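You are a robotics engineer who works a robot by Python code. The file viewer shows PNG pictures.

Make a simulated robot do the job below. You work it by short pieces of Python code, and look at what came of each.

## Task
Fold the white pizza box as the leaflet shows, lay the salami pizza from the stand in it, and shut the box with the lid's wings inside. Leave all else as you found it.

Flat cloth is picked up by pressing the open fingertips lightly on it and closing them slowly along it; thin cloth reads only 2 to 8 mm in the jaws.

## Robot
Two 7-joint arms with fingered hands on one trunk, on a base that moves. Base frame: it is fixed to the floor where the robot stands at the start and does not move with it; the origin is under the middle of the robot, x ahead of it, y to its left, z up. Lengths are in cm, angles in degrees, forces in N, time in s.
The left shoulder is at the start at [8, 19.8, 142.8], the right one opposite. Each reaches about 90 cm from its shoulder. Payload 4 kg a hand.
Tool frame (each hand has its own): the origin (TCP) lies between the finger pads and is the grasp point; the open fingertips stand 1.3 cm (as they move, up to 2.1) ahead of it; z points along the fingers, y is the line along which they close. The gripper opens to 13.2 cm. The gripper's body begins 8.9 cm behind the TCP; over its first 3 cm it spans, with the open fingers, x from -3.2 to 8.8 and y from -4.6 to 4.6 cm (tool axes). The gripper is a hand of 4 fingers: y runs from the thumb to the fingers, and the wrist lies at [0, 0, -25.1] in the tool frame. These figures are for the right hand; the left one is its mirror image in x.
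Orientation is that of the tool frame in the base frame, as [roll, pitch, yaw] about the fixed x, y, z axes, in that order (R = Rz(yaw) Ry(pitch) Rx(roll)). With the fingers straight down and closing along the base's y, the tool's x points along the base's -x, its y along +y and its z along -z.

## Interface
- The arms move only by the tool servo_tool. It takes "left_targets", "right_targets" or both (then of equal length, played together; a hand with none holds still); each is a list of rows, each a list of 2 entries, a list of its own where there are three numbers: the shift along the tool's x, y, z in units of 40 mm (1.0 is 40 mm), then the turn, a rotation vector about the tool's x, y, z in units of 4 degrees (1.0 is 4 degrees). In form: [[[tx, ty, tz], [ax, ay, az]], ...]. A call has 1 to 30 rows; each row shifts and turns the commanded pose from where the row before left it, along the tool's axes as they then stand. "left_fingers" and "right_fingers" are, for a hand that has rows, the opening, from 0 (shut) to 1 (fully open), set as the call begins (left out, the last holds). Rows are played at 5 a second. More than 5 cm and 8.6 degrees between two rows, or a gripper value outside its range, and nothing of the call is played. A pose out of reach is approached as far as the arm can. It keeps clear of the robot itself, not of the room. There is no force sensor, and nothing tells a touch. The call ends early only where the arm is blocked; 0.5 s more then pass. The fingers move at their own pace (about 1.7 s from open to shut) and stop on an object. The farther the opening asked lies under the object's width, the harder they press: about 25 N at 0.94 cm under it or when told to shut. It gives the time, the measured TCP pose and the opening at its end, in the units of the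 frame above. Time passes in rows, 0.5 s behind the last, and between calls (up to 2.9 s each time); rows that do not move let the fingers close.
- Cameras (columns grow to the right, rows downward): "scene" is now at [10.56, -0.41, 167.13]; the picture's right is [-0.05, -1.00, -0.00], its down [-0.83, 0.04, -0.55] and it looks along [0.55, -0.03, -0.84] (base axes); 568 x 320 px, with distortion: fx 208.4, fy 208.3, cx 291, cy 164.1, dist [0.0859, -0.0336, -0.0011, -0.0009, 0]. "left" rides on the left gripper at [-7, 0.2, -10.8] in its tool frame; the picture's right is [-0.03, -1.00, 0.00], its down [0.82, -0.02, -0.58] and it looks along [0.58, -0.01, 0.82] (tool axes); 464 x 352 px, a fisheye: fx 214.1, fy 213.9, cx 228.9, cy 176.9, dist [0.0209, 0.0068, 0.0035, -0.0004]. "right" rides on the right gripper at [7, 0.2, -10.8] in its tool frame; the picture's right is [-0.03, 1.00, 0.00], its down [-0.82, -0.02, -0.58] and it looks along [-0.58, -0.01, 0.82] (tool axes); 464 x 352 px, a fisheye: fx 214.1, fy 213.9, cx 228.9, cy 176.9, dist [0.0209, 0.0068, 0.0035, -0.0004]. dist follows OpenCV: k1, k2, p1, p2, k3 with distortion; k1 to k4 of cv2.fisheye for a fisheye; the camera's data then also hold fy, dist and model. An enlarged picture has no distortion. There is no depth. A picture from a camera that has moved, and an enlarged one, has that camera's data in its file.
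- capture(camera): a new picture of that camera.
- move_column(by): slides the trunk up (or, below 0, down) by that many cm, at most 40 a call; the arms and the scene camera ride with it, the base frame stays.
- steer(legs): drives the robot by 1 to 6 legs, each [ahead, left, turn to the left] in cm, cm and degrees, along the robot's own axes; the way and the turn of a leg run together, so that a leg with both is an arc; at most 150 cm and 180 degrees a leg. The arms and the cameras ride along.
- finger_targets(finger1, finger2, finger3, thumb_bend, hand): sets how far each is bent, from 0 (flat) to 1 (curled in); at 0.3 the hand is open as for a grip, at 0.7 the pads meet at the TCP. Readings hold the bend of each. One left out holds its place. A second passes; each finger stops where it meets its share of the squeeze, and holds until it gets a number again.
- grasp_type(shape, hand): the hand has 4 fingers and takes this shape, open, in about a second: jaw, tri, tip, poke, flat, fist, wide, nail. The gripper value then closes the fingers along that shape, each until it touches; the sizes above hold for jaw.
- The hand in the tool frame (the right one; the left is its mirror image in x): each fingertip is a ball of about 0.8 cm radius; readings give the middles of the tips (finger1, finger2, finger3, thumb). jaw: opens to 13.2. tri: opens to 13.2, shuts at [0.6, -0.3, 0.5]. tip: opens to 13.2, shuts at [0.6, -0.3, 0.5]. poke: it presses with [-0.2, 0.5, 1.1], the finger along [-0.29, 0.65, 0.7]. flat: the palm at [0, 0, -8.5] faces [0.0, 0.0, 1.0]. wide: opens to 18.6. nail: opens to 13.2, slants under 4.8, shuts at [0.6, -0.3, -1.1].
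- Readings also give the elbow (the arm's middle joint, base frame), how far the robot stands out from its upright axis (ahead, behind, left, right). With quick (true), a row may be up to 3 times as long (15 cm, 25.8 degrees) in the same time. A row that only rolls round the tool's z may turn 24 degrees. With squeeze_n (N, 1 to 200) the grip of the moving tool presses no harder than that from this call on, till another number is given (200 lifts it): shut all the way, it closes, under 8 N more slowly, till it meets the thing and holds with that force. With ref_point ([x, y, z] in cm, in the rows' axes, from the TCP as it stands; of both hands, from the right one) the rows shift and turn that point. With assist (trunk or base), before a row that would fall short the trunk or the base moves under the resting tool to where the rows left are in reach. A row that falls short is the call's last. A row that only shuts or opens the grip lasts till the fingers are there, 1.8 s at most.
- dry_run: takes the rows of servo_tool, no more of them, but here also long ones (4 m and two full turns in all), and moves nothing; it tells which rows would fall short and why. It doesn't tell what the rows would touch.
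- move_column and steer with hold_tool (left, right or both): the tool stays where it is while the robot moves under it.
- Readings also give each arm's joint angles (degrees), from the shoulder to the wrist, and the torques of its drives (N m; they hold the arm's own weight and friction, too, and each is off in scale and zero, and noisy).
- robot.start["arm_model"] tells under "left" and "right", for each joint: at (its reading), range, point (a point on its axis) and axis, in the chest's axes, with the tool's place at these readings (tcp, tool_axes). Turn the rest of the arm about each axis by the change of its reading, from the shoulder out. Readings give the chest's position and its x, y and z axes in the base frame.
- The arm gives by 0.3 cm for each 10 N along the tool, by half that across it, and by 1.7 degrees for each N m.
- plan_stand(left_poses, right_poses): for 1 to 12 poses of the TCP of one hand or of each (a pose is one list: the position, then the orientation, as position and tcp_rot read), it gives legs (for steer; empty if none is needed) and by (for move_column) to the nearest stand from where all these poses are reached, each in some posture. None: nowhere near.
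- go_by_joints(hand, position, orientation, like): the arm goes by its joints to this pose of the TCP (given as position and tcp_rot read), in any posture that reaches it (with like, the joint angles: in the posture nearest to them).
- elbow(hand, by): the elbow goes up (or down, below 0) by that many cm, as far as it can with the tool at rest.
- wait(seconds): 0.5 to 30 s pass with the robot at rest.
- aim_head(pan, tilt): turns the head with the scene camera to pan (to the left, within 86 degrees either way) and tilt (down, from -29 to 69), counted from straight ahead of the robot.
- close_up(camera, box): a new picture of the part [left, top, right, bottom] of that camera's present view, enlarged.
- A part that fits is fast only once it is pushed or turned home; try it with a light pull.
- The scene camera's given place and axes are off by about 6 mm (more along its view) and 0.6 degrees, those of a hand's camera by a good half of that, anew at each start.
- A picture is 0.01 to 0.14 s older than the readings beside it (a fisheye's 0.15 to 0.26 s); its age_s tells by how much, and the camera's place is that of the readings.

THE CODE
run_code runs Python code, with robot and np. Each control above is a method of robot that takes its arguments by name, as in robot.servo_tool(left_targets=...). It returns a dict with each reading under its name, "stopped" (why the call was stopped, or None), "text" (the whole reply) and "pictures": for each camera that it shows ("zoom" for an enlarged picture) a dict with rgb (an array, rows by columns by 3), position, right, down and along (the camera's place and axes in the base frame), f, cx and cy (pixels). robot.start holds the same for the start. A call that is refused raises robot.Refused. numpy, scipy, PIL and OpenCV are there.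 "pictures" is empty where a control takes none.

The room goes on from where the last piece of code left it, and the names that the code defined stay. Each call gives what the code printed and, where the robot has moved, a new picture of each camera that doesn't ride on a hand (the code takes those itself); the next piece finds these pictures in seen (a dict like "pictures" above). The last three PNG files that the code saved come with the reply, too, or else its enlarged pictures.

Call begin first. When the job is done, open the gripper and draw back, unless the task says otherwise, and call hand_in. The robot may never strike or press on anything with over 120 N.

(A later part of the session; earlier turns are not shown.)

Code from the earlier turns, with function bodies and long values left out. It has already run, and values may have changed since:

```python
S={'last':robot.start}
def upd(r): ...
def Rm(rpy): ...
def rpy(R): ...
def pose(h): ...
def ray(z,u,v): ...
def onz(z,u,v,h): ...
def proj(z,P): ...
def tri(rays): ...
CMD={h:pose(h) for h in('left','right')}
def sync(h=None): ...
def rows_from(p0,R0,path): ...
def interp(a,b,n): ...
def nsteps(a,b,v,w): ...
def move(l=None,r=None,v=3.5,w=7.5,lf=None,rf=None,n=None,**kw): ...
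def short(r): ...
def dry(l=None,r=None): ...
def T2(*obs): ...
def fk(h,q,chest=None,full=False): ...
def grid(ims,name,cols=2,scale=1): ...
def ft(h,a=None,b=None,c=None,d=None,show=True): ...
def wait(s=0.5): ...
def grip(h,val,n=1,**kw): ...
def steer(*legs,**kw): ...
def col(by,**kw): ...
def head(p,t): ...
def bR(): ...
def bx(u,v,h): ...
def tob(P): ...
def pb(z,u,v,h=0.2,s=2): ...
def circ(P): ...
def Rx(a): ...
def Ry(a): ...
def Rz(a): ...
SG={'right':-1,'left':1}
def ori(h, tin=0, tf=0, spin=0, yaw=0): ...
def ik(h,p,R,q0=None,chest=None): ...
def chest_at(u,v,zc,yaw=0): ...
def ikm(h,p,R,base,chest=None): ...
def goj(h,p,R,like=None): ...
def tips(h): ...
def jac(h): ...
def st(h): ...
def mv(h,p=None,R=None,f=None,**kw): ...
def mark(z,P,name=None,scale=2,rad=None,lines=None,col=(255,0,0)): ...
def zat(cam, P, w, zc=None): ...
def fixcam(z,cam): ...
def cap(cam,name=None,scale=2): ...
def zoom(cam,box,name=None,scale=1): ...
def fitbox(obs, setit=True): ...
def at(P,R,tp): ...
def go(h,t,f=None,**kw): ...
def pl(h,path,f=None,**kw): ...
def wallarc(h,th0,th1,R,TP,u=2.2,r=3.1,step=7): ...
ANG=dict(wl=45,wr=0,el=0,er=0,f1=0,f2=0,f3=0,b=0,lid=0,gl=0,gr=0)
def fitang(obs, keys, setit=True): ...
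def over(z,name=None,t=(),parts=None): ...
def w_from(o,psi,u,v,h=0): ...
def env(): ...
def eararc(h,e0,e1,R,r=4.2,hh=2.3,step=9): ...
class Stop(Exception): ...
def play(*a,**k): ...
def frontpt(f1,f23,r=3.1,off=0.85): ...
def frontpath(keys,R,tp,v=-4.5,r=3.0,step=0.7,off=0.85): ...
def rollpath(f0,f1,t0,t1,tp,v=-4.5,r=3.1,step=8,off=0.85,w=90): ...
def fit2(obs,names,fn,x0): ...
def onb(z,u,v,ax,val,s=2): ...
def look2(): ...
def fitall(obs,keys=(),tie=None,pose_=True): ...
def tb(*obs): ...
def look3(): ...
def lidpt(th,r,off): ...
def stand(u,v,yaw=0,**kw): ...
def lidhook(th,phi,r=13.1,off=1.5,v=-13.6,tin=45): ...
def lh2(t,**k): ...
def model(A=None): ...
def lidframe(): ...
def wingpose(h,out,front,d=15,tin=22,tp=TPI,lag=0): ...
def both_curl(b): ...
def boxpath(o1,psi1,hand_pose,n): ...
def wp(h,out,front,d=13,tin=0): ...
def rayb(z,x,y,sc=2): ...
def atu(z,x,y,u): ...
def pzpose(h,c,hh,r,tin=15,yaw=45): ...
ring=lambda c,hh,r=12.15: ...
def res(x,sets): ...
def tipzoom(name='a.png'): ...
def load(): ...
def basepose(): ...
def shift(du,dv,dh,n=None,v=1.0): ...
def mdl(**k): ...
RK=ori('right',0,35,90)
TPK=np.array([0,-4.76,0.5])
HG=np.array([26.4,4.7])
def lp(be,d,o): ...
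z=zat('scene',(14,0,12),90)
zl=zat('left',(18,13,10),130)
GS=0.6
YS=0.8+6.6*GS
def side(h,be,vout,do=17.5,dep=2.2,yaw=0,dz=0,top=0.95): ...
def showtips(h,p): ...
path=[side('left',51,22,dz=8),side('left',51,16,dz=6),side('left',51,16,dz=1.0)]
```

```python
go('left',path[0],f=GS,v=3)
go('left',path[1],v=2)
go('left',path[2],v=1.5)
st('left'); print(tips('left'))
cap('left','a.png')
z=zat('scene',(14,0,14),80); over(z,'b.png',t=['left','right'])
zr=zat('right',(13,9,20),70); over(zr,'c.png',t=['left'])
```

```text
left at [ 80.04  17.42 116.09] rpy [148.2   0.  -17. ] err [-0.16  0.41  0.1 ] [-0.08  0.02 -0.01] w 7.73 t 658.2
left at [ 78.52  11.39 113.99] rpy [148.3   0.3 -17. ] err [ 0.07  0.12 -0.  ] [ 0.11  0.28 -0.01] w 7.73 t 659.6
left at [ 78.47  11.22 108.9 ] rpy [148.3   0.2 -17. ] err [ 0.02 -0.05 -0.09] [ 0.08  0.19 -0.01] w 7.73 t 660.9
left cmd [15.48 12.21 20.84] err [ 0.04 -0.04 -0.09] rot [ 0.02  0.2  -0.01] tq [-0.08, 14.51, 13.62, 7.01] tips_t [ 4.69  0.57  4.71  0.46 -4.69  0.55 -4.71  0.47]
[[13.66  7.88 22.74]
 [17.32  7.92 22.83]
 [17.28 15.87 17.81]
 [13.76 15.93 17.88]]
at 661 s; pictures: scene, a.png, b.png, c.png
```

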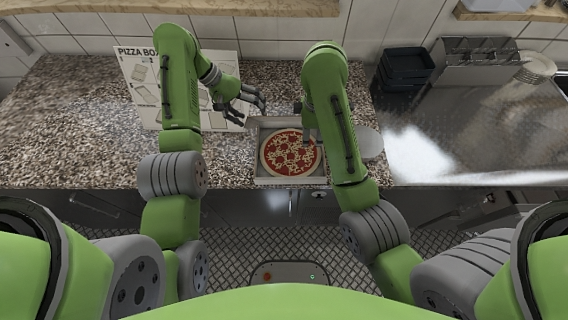

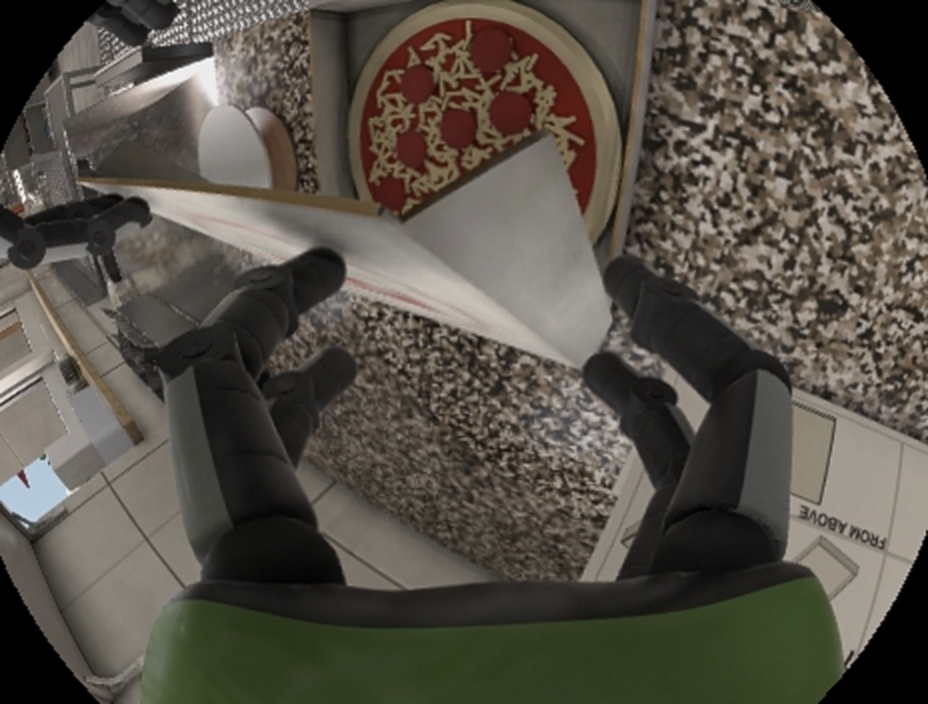

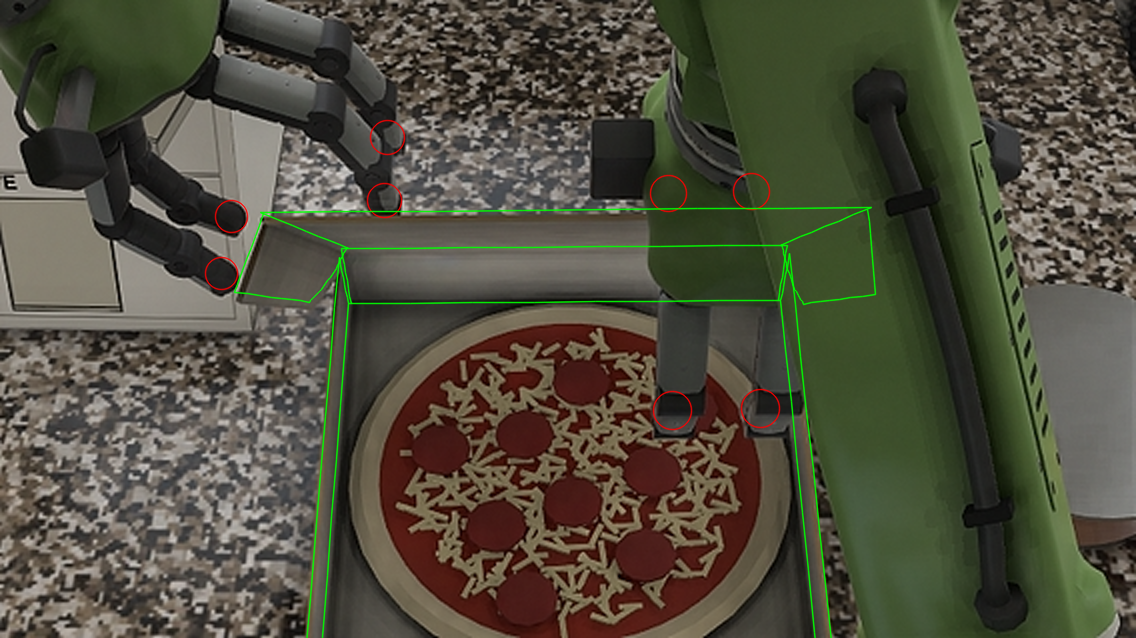

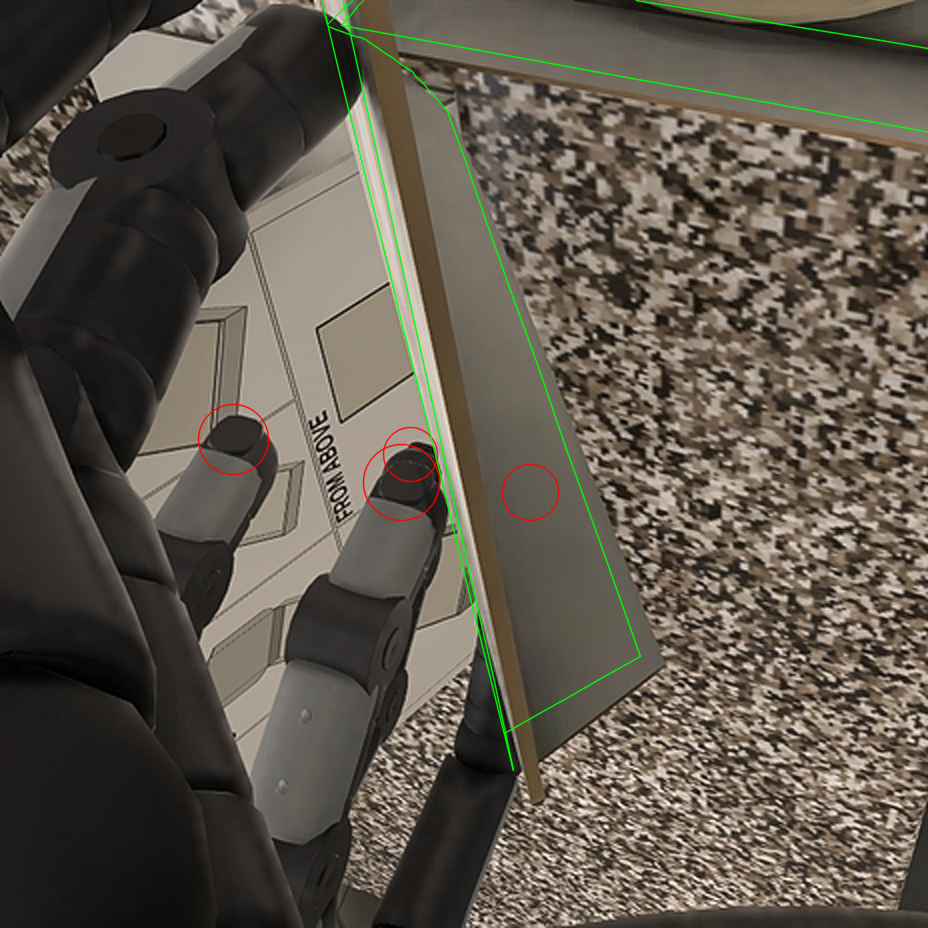

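```python
go('left',side('left',50,15.8),n=4)
p=tob(CMD['right'][0]); R=CMD['right'][1]
mv('right',(p[0]+1.2,p[1],p[2]+1.5),R,n=3)
mv('right',(p[0]+1.2,p[1]-2,p[2]+9),R,v=2.5)
cap('left','a.png')
path=[side('right',50,21,dz=11),side('right',50,15.5,dz=6),side('right',50,15.2,dz=0.8)]
print(dry(r=path))
go('right',path[0],v=2.5,w=7)
z=zat('scene',(14,0,14),80); ANG.update(b=86,lid=44); over(z,'b.png',t=['left','right']); F8=z
```

```text
left at [ 78.36  11.12 107.67] rpy [148.6   0.3 -17. ] err [ 0.18  0.01 -0.05] [-0.31  0.41 -0.01] w 7.79 t 662.0
right at [ 66.82  -4.27 112.88] rpy [-162.9    0.  -106.9] err [ 0.01 -0.05 -0.05] [-0.03 -0.1   0.09] w 7.89 t 663.0
STOPPED None ['right hand out of reach, approached as far as the arm can: row 2 (row 2: joint 3, 6 at its end (1 is at the shoulder); short by 0.6 cm and 0.0 degrees)']
right at [ 66.8   -5.06 115.95] rpy [-162.8    0.1 -107. ] err [ 0.57  1.07 -4.48] [ 0.04 -0.22 -0.01] w 7.89 t 663.8
Traceback (most recent call last):
  File "code144", line 4, in <module>
    mv('right',(p[0]+1.2,p[1]-2,p[2]+9),R,v=2.5)
    ~~^^^^^^^^^^^^^^^^^^^^^^^^^^^^^^^^^^^^^^^^^^
  File "code20", line 12, in mv
    return move(l=t,lf=f,**kw) if h=='left' else move(r=t,rf=f,**kw)
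                                                 ~~~~^^^^^^^^^^^^^^^
  File "code5", line 53, in move
    return play(interp(CMD['left'],l,n) if l is not None else None,interp(CMD['right'],r,n) if r is not None else None,lf,rf,**kw)
  File "code47", line 9, in play
    raise Stop('move stopped')
Stop: move stopped
at 664 s; pictures: scene
```

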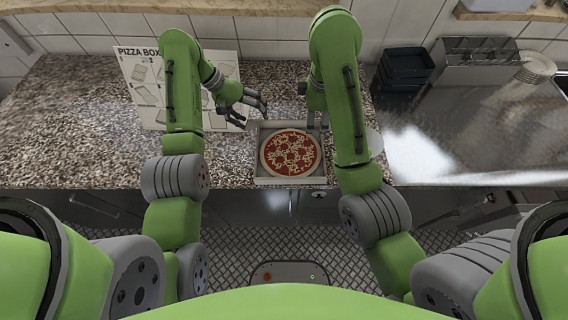

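```python
sync('right')
print(tips('right'),S['last']['right_joint angles'],S['last']['chest position'])
p=tob(CMD['right'][0])
p1=(bx(p[0]+0.5,-23,p[2]+0.3),ori('right',0,26,90))
p2=(bx(14,-24,26),ori('right',25,8,0))
path=[side('right',50,21,dz=4),side('right',50,15.5,dz=3),side('right',50,15.2,dz=0.8)]
print(dry(r=[p1,p2]+path))
st('left')
```

```text
[[ 4.74 -8.56 25.87]
 [ 4.65 -4.96 25.95]
 [13.84 -5.04 28.69]
 [13.72 -8.65 28.69]] [-20.0, -12.0, 96.7, 49.5, 66.2, -162.2, -92.0] [20.12, 16.67, 135.78]
every row is in reach
right fingertips at the last pose, as now bent (base frame): [[70.9, -6.7, 110.6], [74.4, -7.7, 110.7], [72.0, -15.6, 105.8], [68.6, -14.5, 105.8]]
left cmd [15.27 11.98 19.57] err [ 0.17  0.1  -0.1 ] rot [-0.42  0.3  -0.01] tq [-0.1, 13.48, 13.8, 6.91] tips_t [ 4.73  0.47  4.71  0.46 -4.69  0.55 -4.71  0.47]
at 664 s; pictures: scene
```

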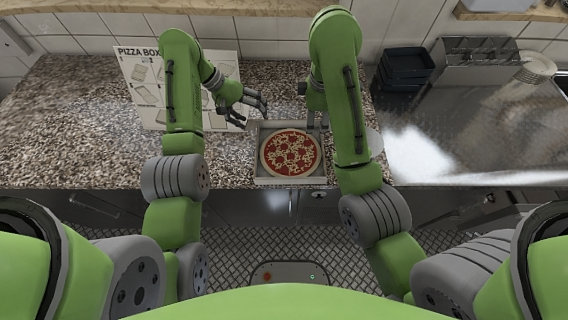

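```python
go('right',p1,v=2.5); st('right')
go('right',p2,v=2.5,w=7)
go('right',path[0],v=2); go('right',path[1],v=2); 
st('right'); 
go('right',path[2],v=1.2)
st('right'); print(tips('right'))
cap('right','a.png'); cap('left','c.png')
z=zat('scene',(14,0,14),80); ANG.update(b=86,lid=44); over(z,'b.png',t=['left','right']); F8=z
```

```text
right at [ 62.57 -20.7  116.33] rpy [-153.7    0.  -106.7] err [ 0.02 -0.01  0.08] [-0.09 -0.29  0.29] w 7.89 t 666.4
right cmd [  9.61 -23.    28.1 ] err [ 0.02 -0.    0.08] rot [ 0.   -0.3   0.29] tq [1.07, 11.03, 14.59, 6.65] tips_t [ 4.74  0.55  4.81  0.45 -4.78  0.55 -4.67  0.51]
right at [ 66.43 -23.19 114.32] rpy [154.8   7.1 159.8] err [-0.03 -0.26  0.17] [0.04 0.14 0.18] w 7.89 t 669.8
right at [ 69.56 -16.8  111.95] rpy [149.3  -0.1 163.5] err [-0.1  -0.02  0.23] [-0.24  0.18  0.49] w 7.89 t 671.1
right at [ 71.23 -11.45 110.91] rpy [149.4   0.  163.4] err [-0.04  0.07  0.19] [-0.37  0.11  0.39] w 7.89 t 672.2
right cmd [ 15.27 -11.68  22.57] err [-0.05  0.05  0.19] rot [-0.38 -0.    0.39] tq [1.42, 16.59, 15.35, 8.03] tips_t [ 4.74  0.55  4.81  0.45 -4.78  0.55 -4.67  0.51]
right at [ 71.48 -11.3  108.67] rpy [149.3   0.  163.5] err [ 0.13 -0.07  0.15] [-0.27  0.08  0.49] w 7.89 t 673.0
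right cmd [ 15.27 -11.38  20.37] err [ 0.14 -0.03  0.15] rot [-0.28 -0.    0.49] tq [1.09, 16.14, 15.92, 8.92] tips_t [ 4.74  0.55  4.81  0.45 -4.78  0.55 -4.67  0.51]
[[ 13.61  -7.07  22.47]
 [ 17.21  -7.03  22.59]
 [ 17.21 -15.22  17.61]
 [ 13.6  -15.18  17.7 ]]
at 673 s; pictures: scene, a.png, c.png, b.png
```

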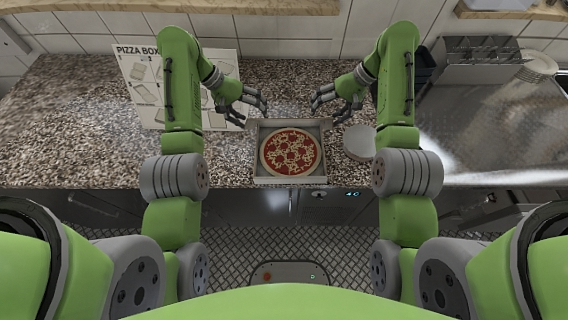

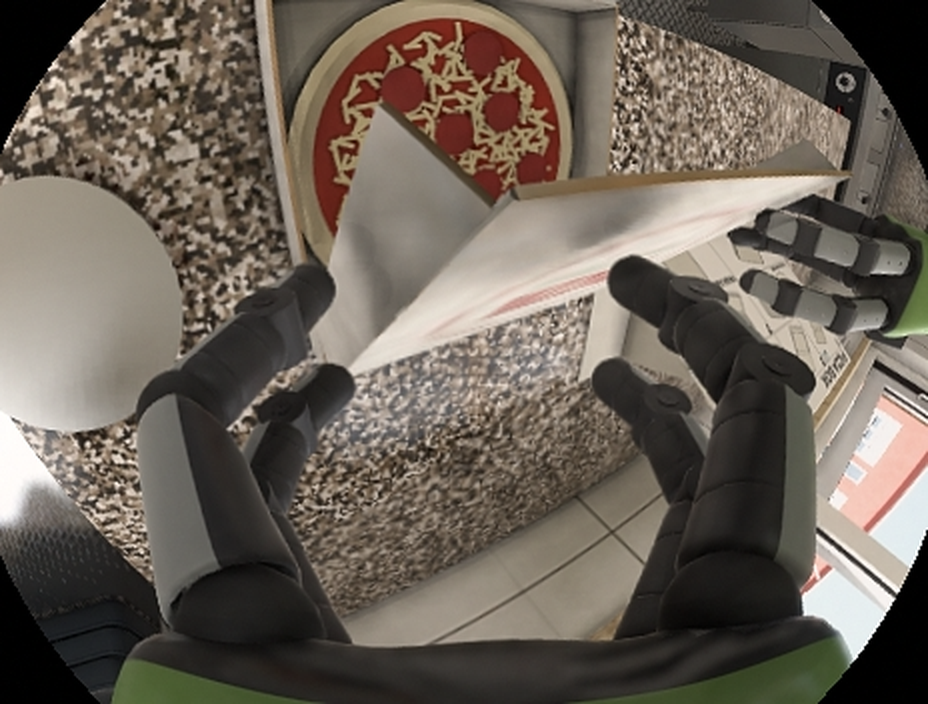

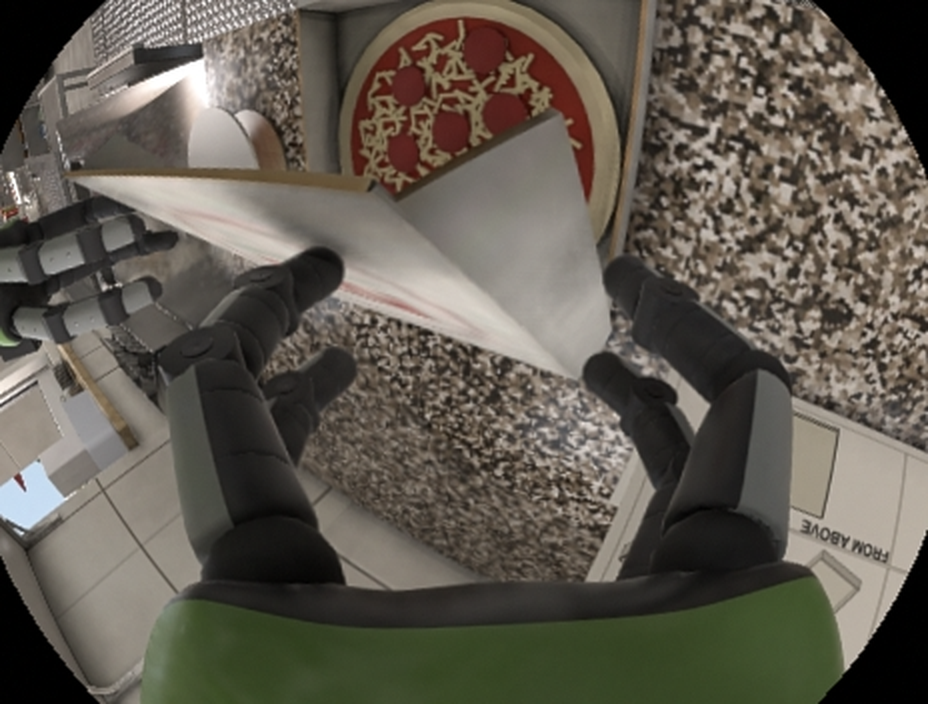

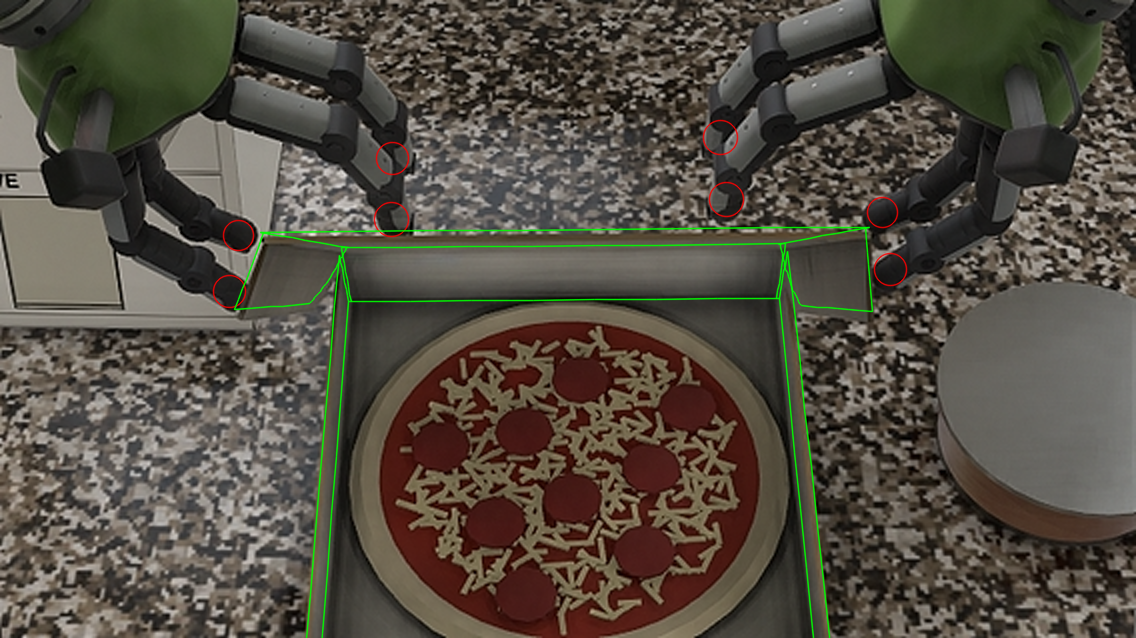

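```python
def both(be,vl,vr,n=4,yl=-3,yr=-1,**k):
    move(l=side('left',be,vl,yaw=yl,**k),r=side('right',be,vr,yaw=yr,dz=-0.1,**k),n=n,verbose=False)
    print(be,'L',np.round(tips('left'),1).tolist(),'\n   R',np.round(tips('right'),1).tolist())
    print('   tq',S['last']['left_joint torques'][4:],S['last']['right_joint torques'][4:])
both(50,15.0,14.1)
both(50,14.2,13.55)
both(49,13.35,13.45)
cap('right','a.png'); cap('left','c.png')
z=zat('scene',(14,0,14),60); ANG.update(b=86,lid=45,gl=90,gr=90); over(z,'b.png',t=['left','right']); F8=z
```

```text
50 L [[14.0, 6.9, 21.6], [17.6, 7.1, 21.6], [17.1, 15.0, 16.7], [13.6, 14.9, 16.7]] 
   R [[13.7, -6.0, 21.5], [17.4, -6.1, 21.5], [17.2, -14.3, 16.6], [13.6, -14.1, 16.7]]
   tq [0.54, 0.39, 0.02] [0.34, 0.36, -0.15]
50 L [[14.1, 6.3, 21.6], [17.7, 6.5, 21.6], [17.2, 14.5, 16.7], [13.6, 14.5, 16.6]] 
   R [[13.7, -5.4, 21.5], [17.4, -5.5, 21.6], [17.2, -13.7, 16.6], [13.5, -13.8, 16.6]]
   tq [0.91, 0.75, 0.06] [0.84, 0.62, -0.09]
49 L [[13.9, 5.5, 21.4], [17.5, 5.7, 21.4], [17.0, 13.7, 16.6], [13.4, 13.8, 16.5]] 
   R [[13.3, -5.4, 21.4], [17.0, -5.4, 21.4], [16.8, -13.7, 16.5], [13.2, -13.7, 16.6]]
   tq [1.52, 1.44, 0.03] [1.04, 0.72, -0.18]
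at 677 s; pictures: scene, a.png, c.png, b.png
```

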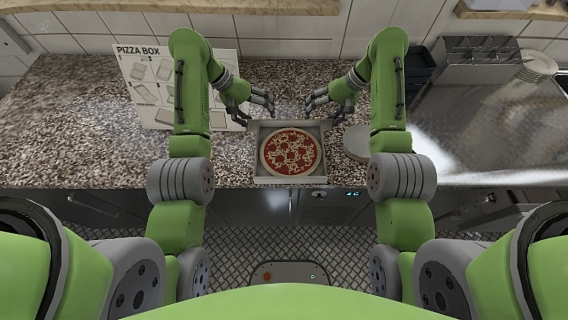

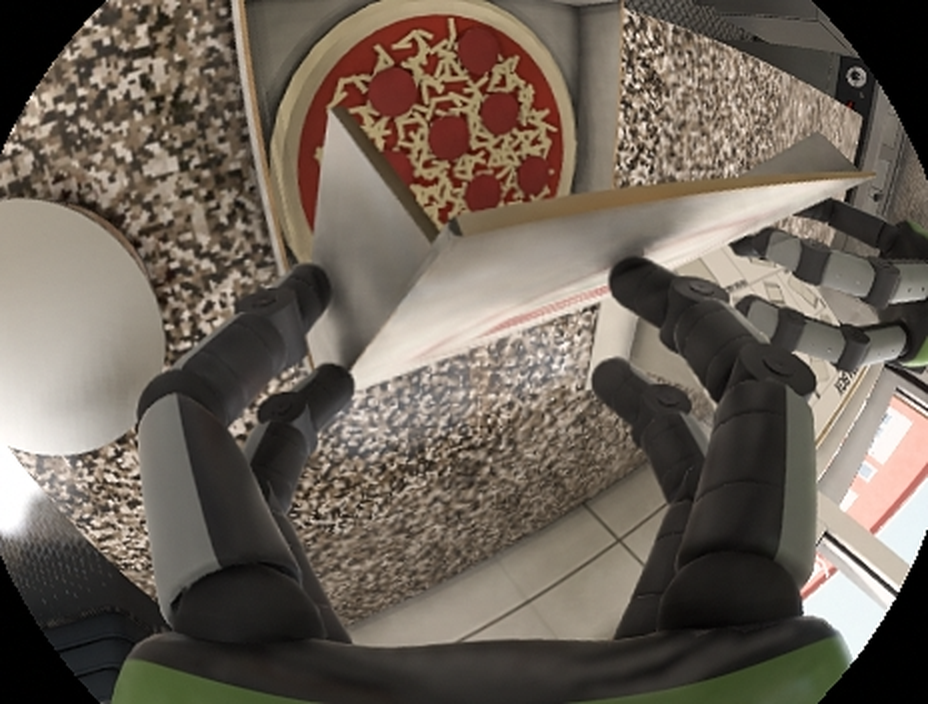

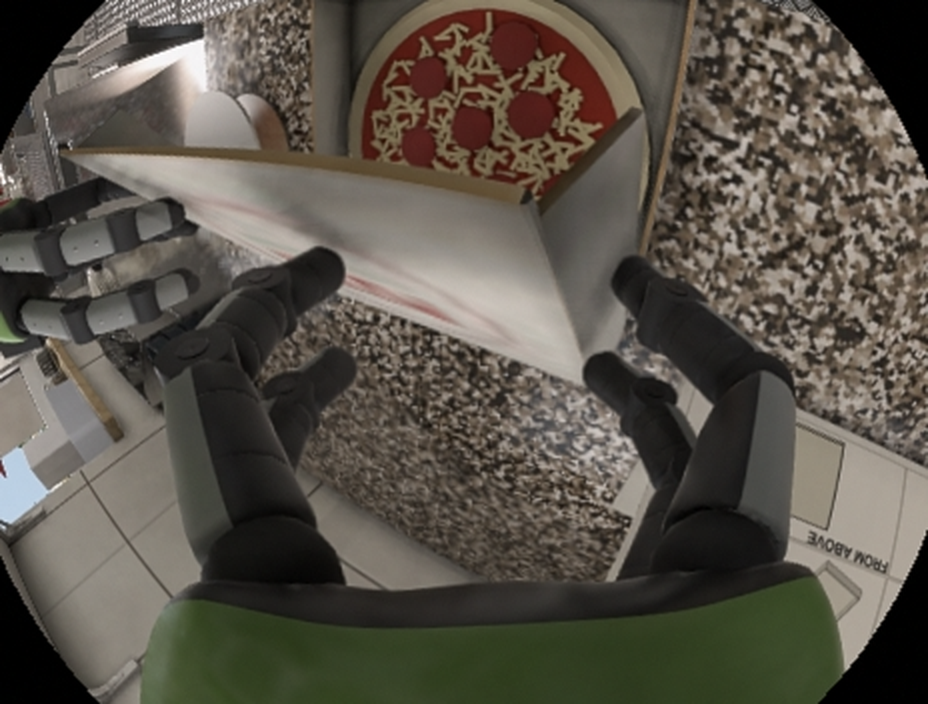

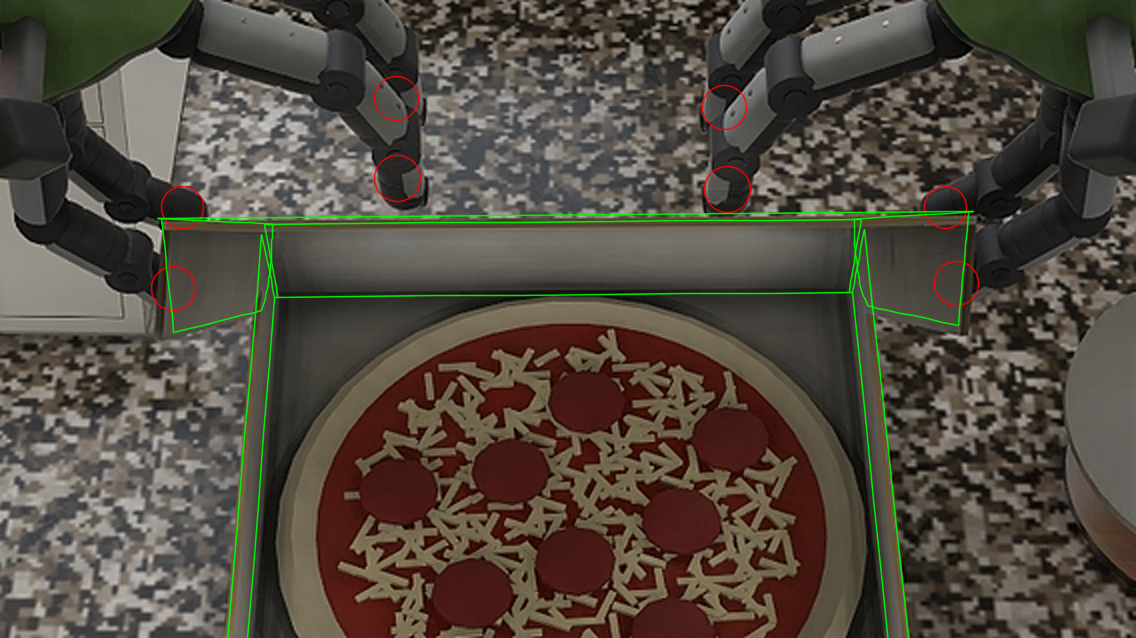

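```python
both(48,12.85,13.2)
cap('right','a.png'); cap('left','c.png')
z=zat('scene',(14,0,14),60); ANG.update(b=86,lid=46,gl=90,gr=90); over(z,'b.png',t=[]); F8=z
```

```text
48 L [[13.6, 5.1, 20.9], [17.2, 5.2, 20.9], [16.7, 13.4, 16.2], [13.2, 13.3, 16.2]] 
   R [[13.3, -5.1, 21.0], [16.9, -5.2, 21.1], [16.8, -13.5, 16.3], [13.2, -13.6, 16.4]]
   tq [1.87, 1.87, 0.08] [1.32, 1.13, -0.19]
at 678 s; pictures: scene, a.png, c.png, b.png
```

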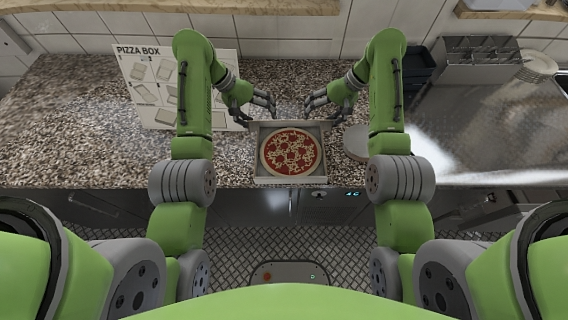

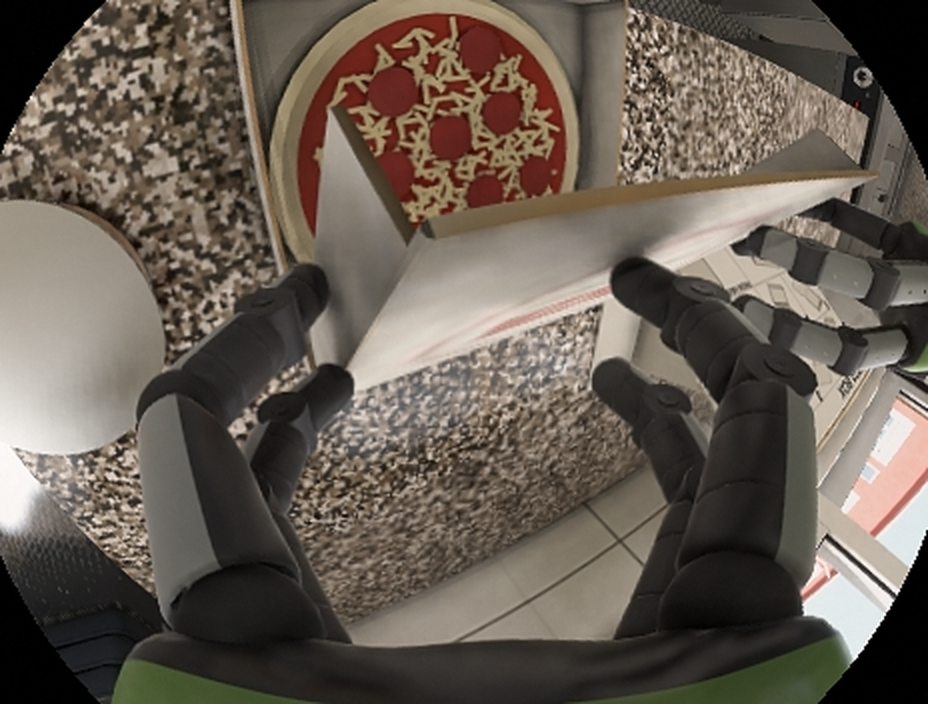

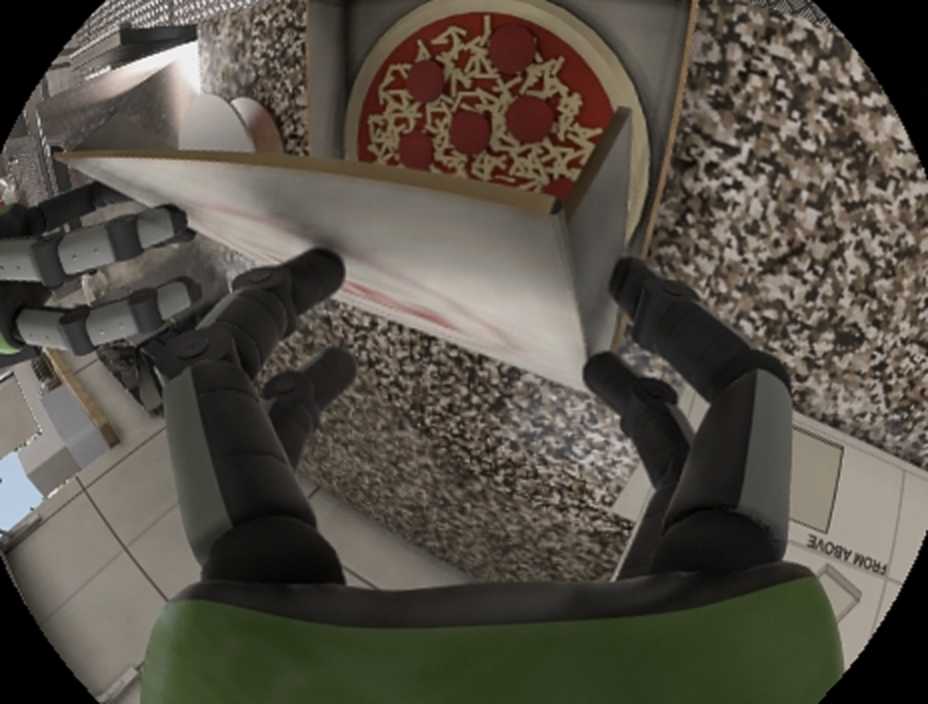

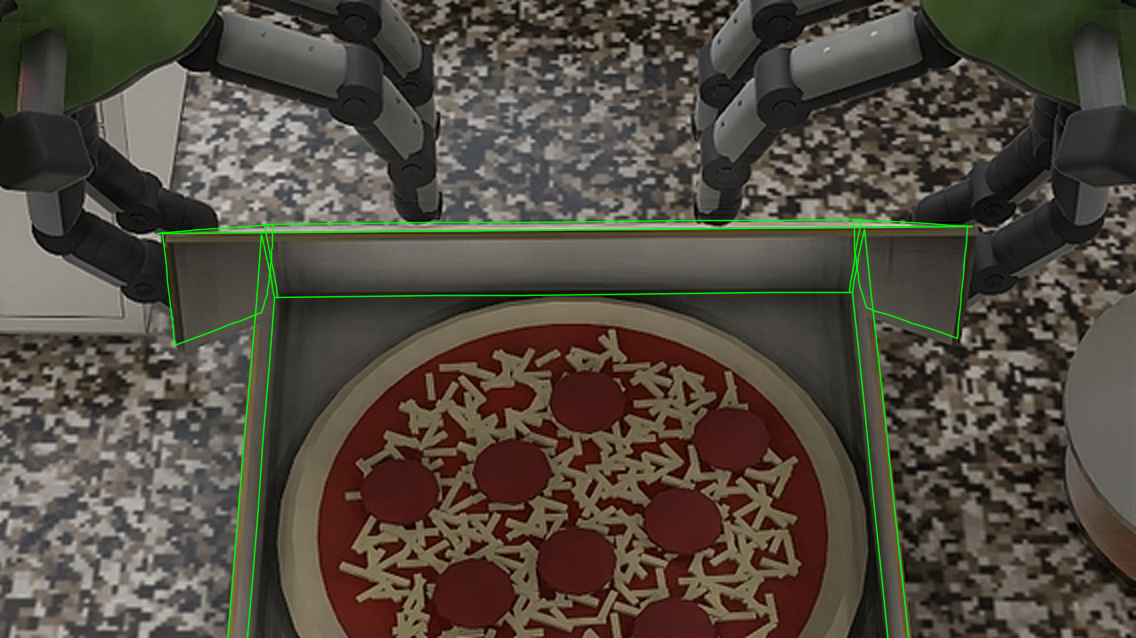

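```python
def arc(b0,b1,n,vl=12.8,vr=13.15,**k):
    B=np.linspace(b0,b1,n+1)[1:]
    play([side('left',b,vl,yaw=-3,**k) for b in B],[side('right',b,vr,yaw=-1,dz=-0.1,**k) for b in B],None,None,verbose=False)
    print(b1,'L',np.round(tips('left'),1).tolist(),'\n   R',np.round(tips('right'),1).tolist())
    print('   tq',S['last']['left_joint torques'],S['last']['right_joint torques'])
arc(48,36,8)
cap('right','a.png'); cap('left','c.png')
z=zat('scene',(12,0,8),65); ANG.update(b=87,lid=57,gl=90,gr=90); over(z,'b.png',t=[]); F8=z
```

```text
36 L [[11.4, 4.5, 17.0], [15.0, 4.7, 17.0], [14.6, 13.3, 13.1], [10.9, 13.0, 13.1]] 
   R [[11.3, -4.8, 17.2], [14.8, -4.8, 17.2], [14.6, -13.7, 13.3], [11.0, -13.5, 13.4]]
   tq [-3.28, 13.78, 14.4, 7.36, 1.67, 1.71, 0.03] [-2.87, 13.58, 13.29, 6.49, 1.78, 1.29, -0.2]
at 680 s; pictures: scene, a.png, c.png, b.png
```

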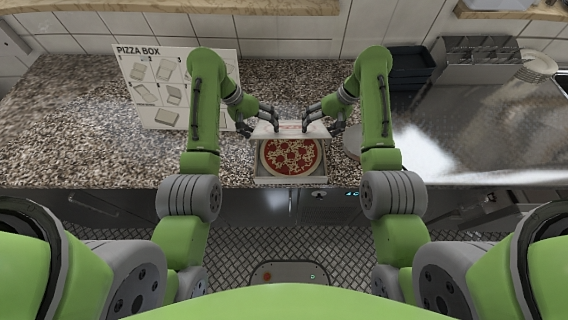

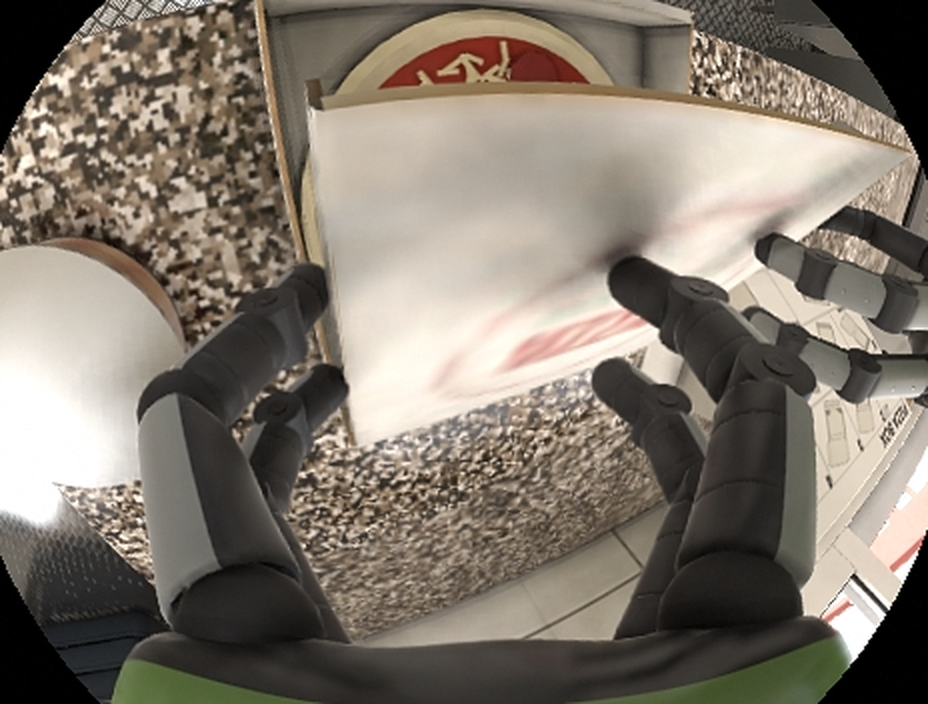

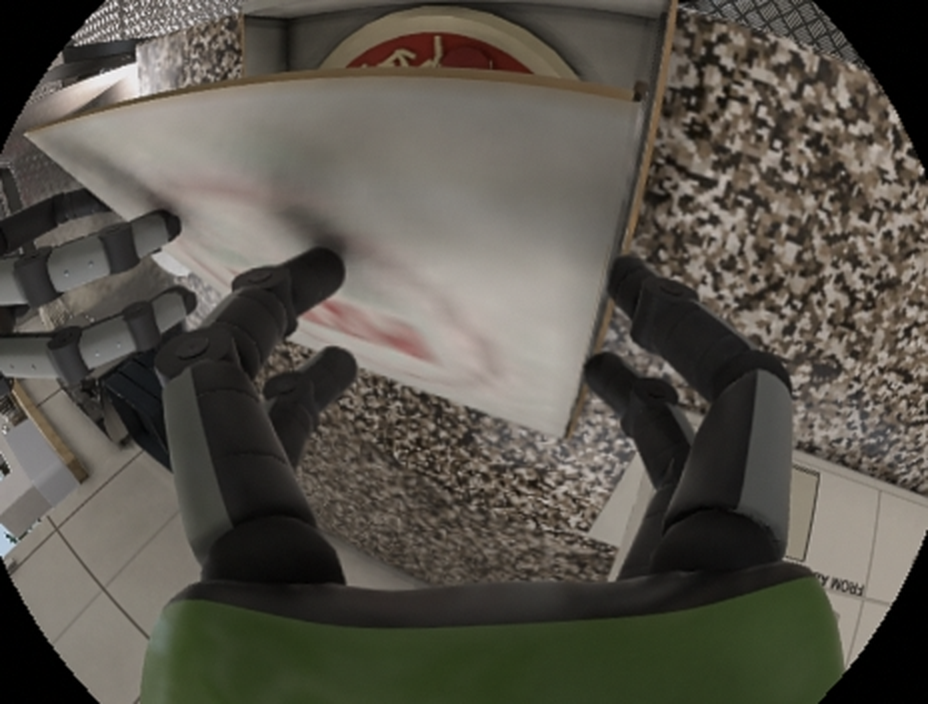

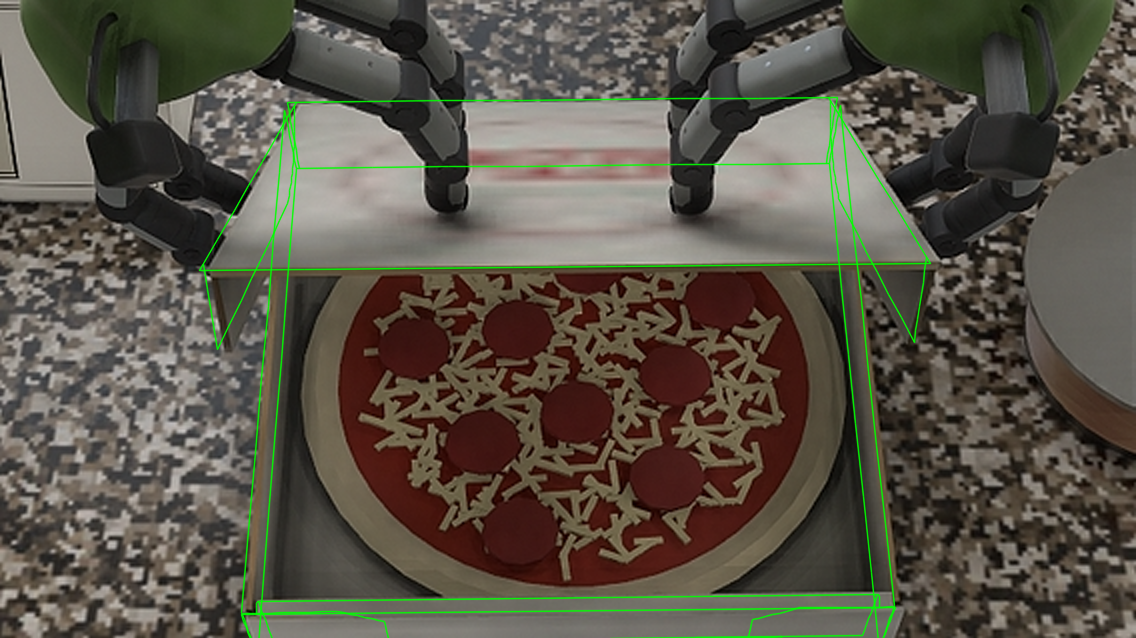

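```python
arc(36,20,10,vl=12.92,vr=13.15)
cap('right','a.png'); cap('left','c.png')
z=zat('scene',(12,0,6),65); ANG.update(b=88,lid=72,gl=90,gr=90); over(z,'b.png',t=[]); F8=z
```

```text
20 L [[9.7, 4.3, 12.0], [13.3, 4.5, 12.0], [12.9, 13.4, 8.6], [9.3, 13.2, 8.6]] 
   R [[9.4, -4.4, 12.0], [13.1, -4.5, 12.1], [12.9, -13.5, 8.8], [9.2, -13.4, 8.8]]
   tq [-3.03, 12.63, 14.77, 7.65, 1.83, 1.42, 0.17] [-2.58, 12.96, 14.29, 7.56, 1.38, 1.26, -0.18]
at 683 s; pictures: scene, a.png, c.png, b.png
```

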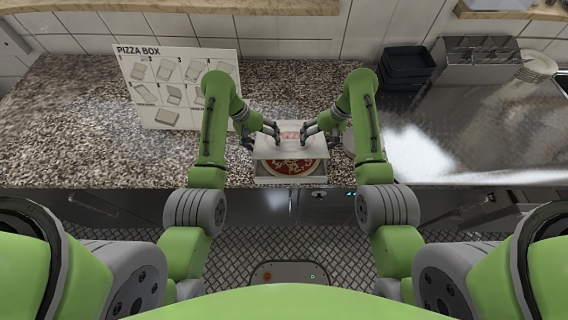

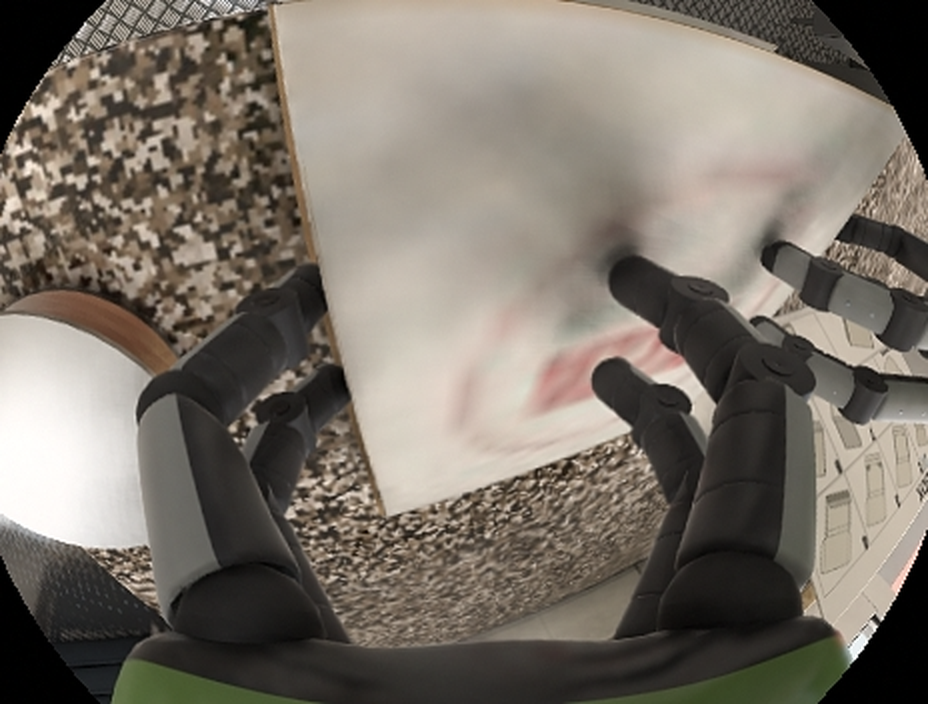

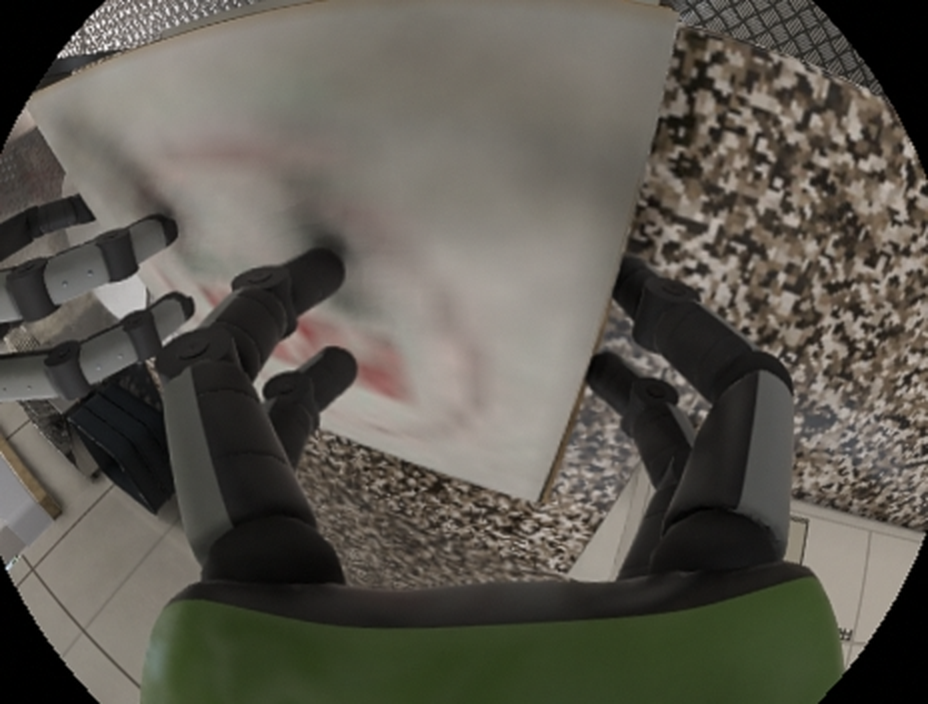

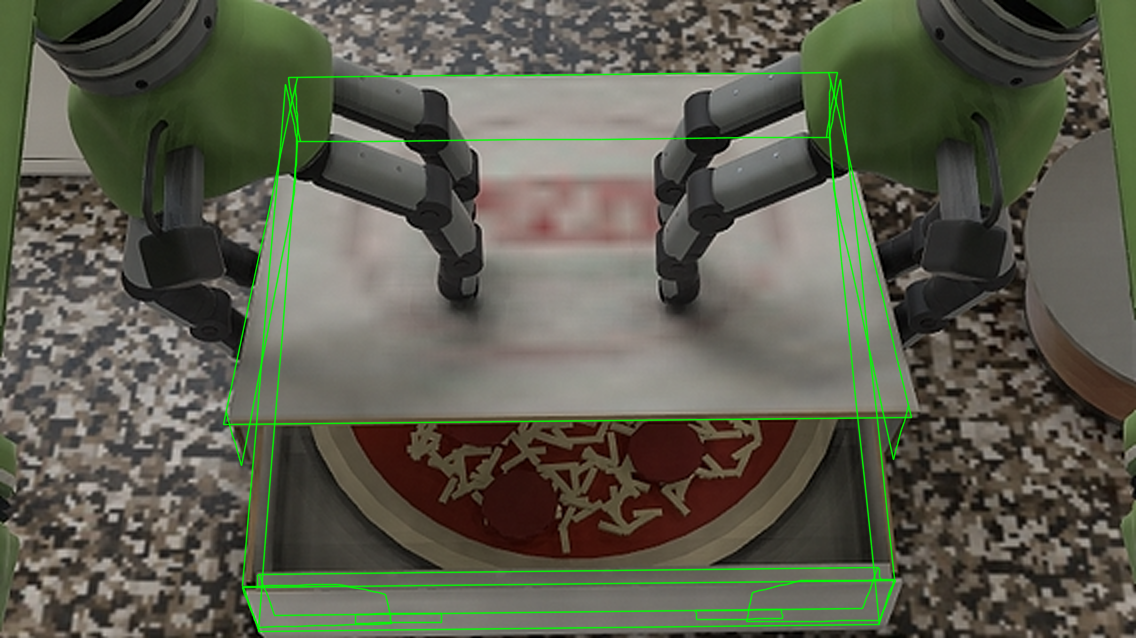

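```python
arc(20,15,4,vl=12.95,vr=13.2)
both(15,14.2,14.2,n=4); both(15,15.3,15.3,n=3)
cap('right','a.png'); cap('left','c.png')
z=zat('scene',(12,0,6),65); ANG.update(b=88,lid=77,gl=87,gr=87); over(z,'b.png',t=[],parts=['lid','gl','gr']); F8=z
```

```text
15 L [[9.5, 4.2, 10.3], [13.1, 4.4, 10.3], [12.6, 13.3, 7.0], [8.9, 13.1, 7.0]] 
   R [[9.3, -4.6, 10.5], [12.9, -4.6, 10.6], [12.8, -13.5, 7.5], [9.0, -13.5, 7.3]]
   tq [-3.31, 12.0, 14.51, 7.67, 1.95, 1.64, 0.12] [-2.08, 12.45, 14.85, 7.88, 1.56, 1.23, -0.23]
15 L [[9.3, 5.3, 10.5], [12.9, 5.5, 10.5], [12.4, 14.3, 7.2], [8.7, 13.9, 7.2]] 
   R [[9.2, -5.0, 10.5], [12.8, -5.2, 10.5], [12.7, -14.1, 7.2], [9.1, -14.1, 7.2]]
   tq [0.24, 0.32, -0.02] [-0.03, -0.11, -0.18]
15 L [[9.4, 6.5, 10.6], [13.1, 6.7, 10.6], [12.5, 15.6, 7.1], [8.9, 15.3, 7.3]] 
   R [[9.1, -6.2, 10.3], [12.8, -6.4, 10.5], [12.6, -15.3, 7.3], [9.1, -15.3, 7.2]]
   tq [0.29, 0.26, 0.02] [-0.02, -0.03, -0.17]
at 687 s; pictures: scene, a.png, c.png, b.png
```

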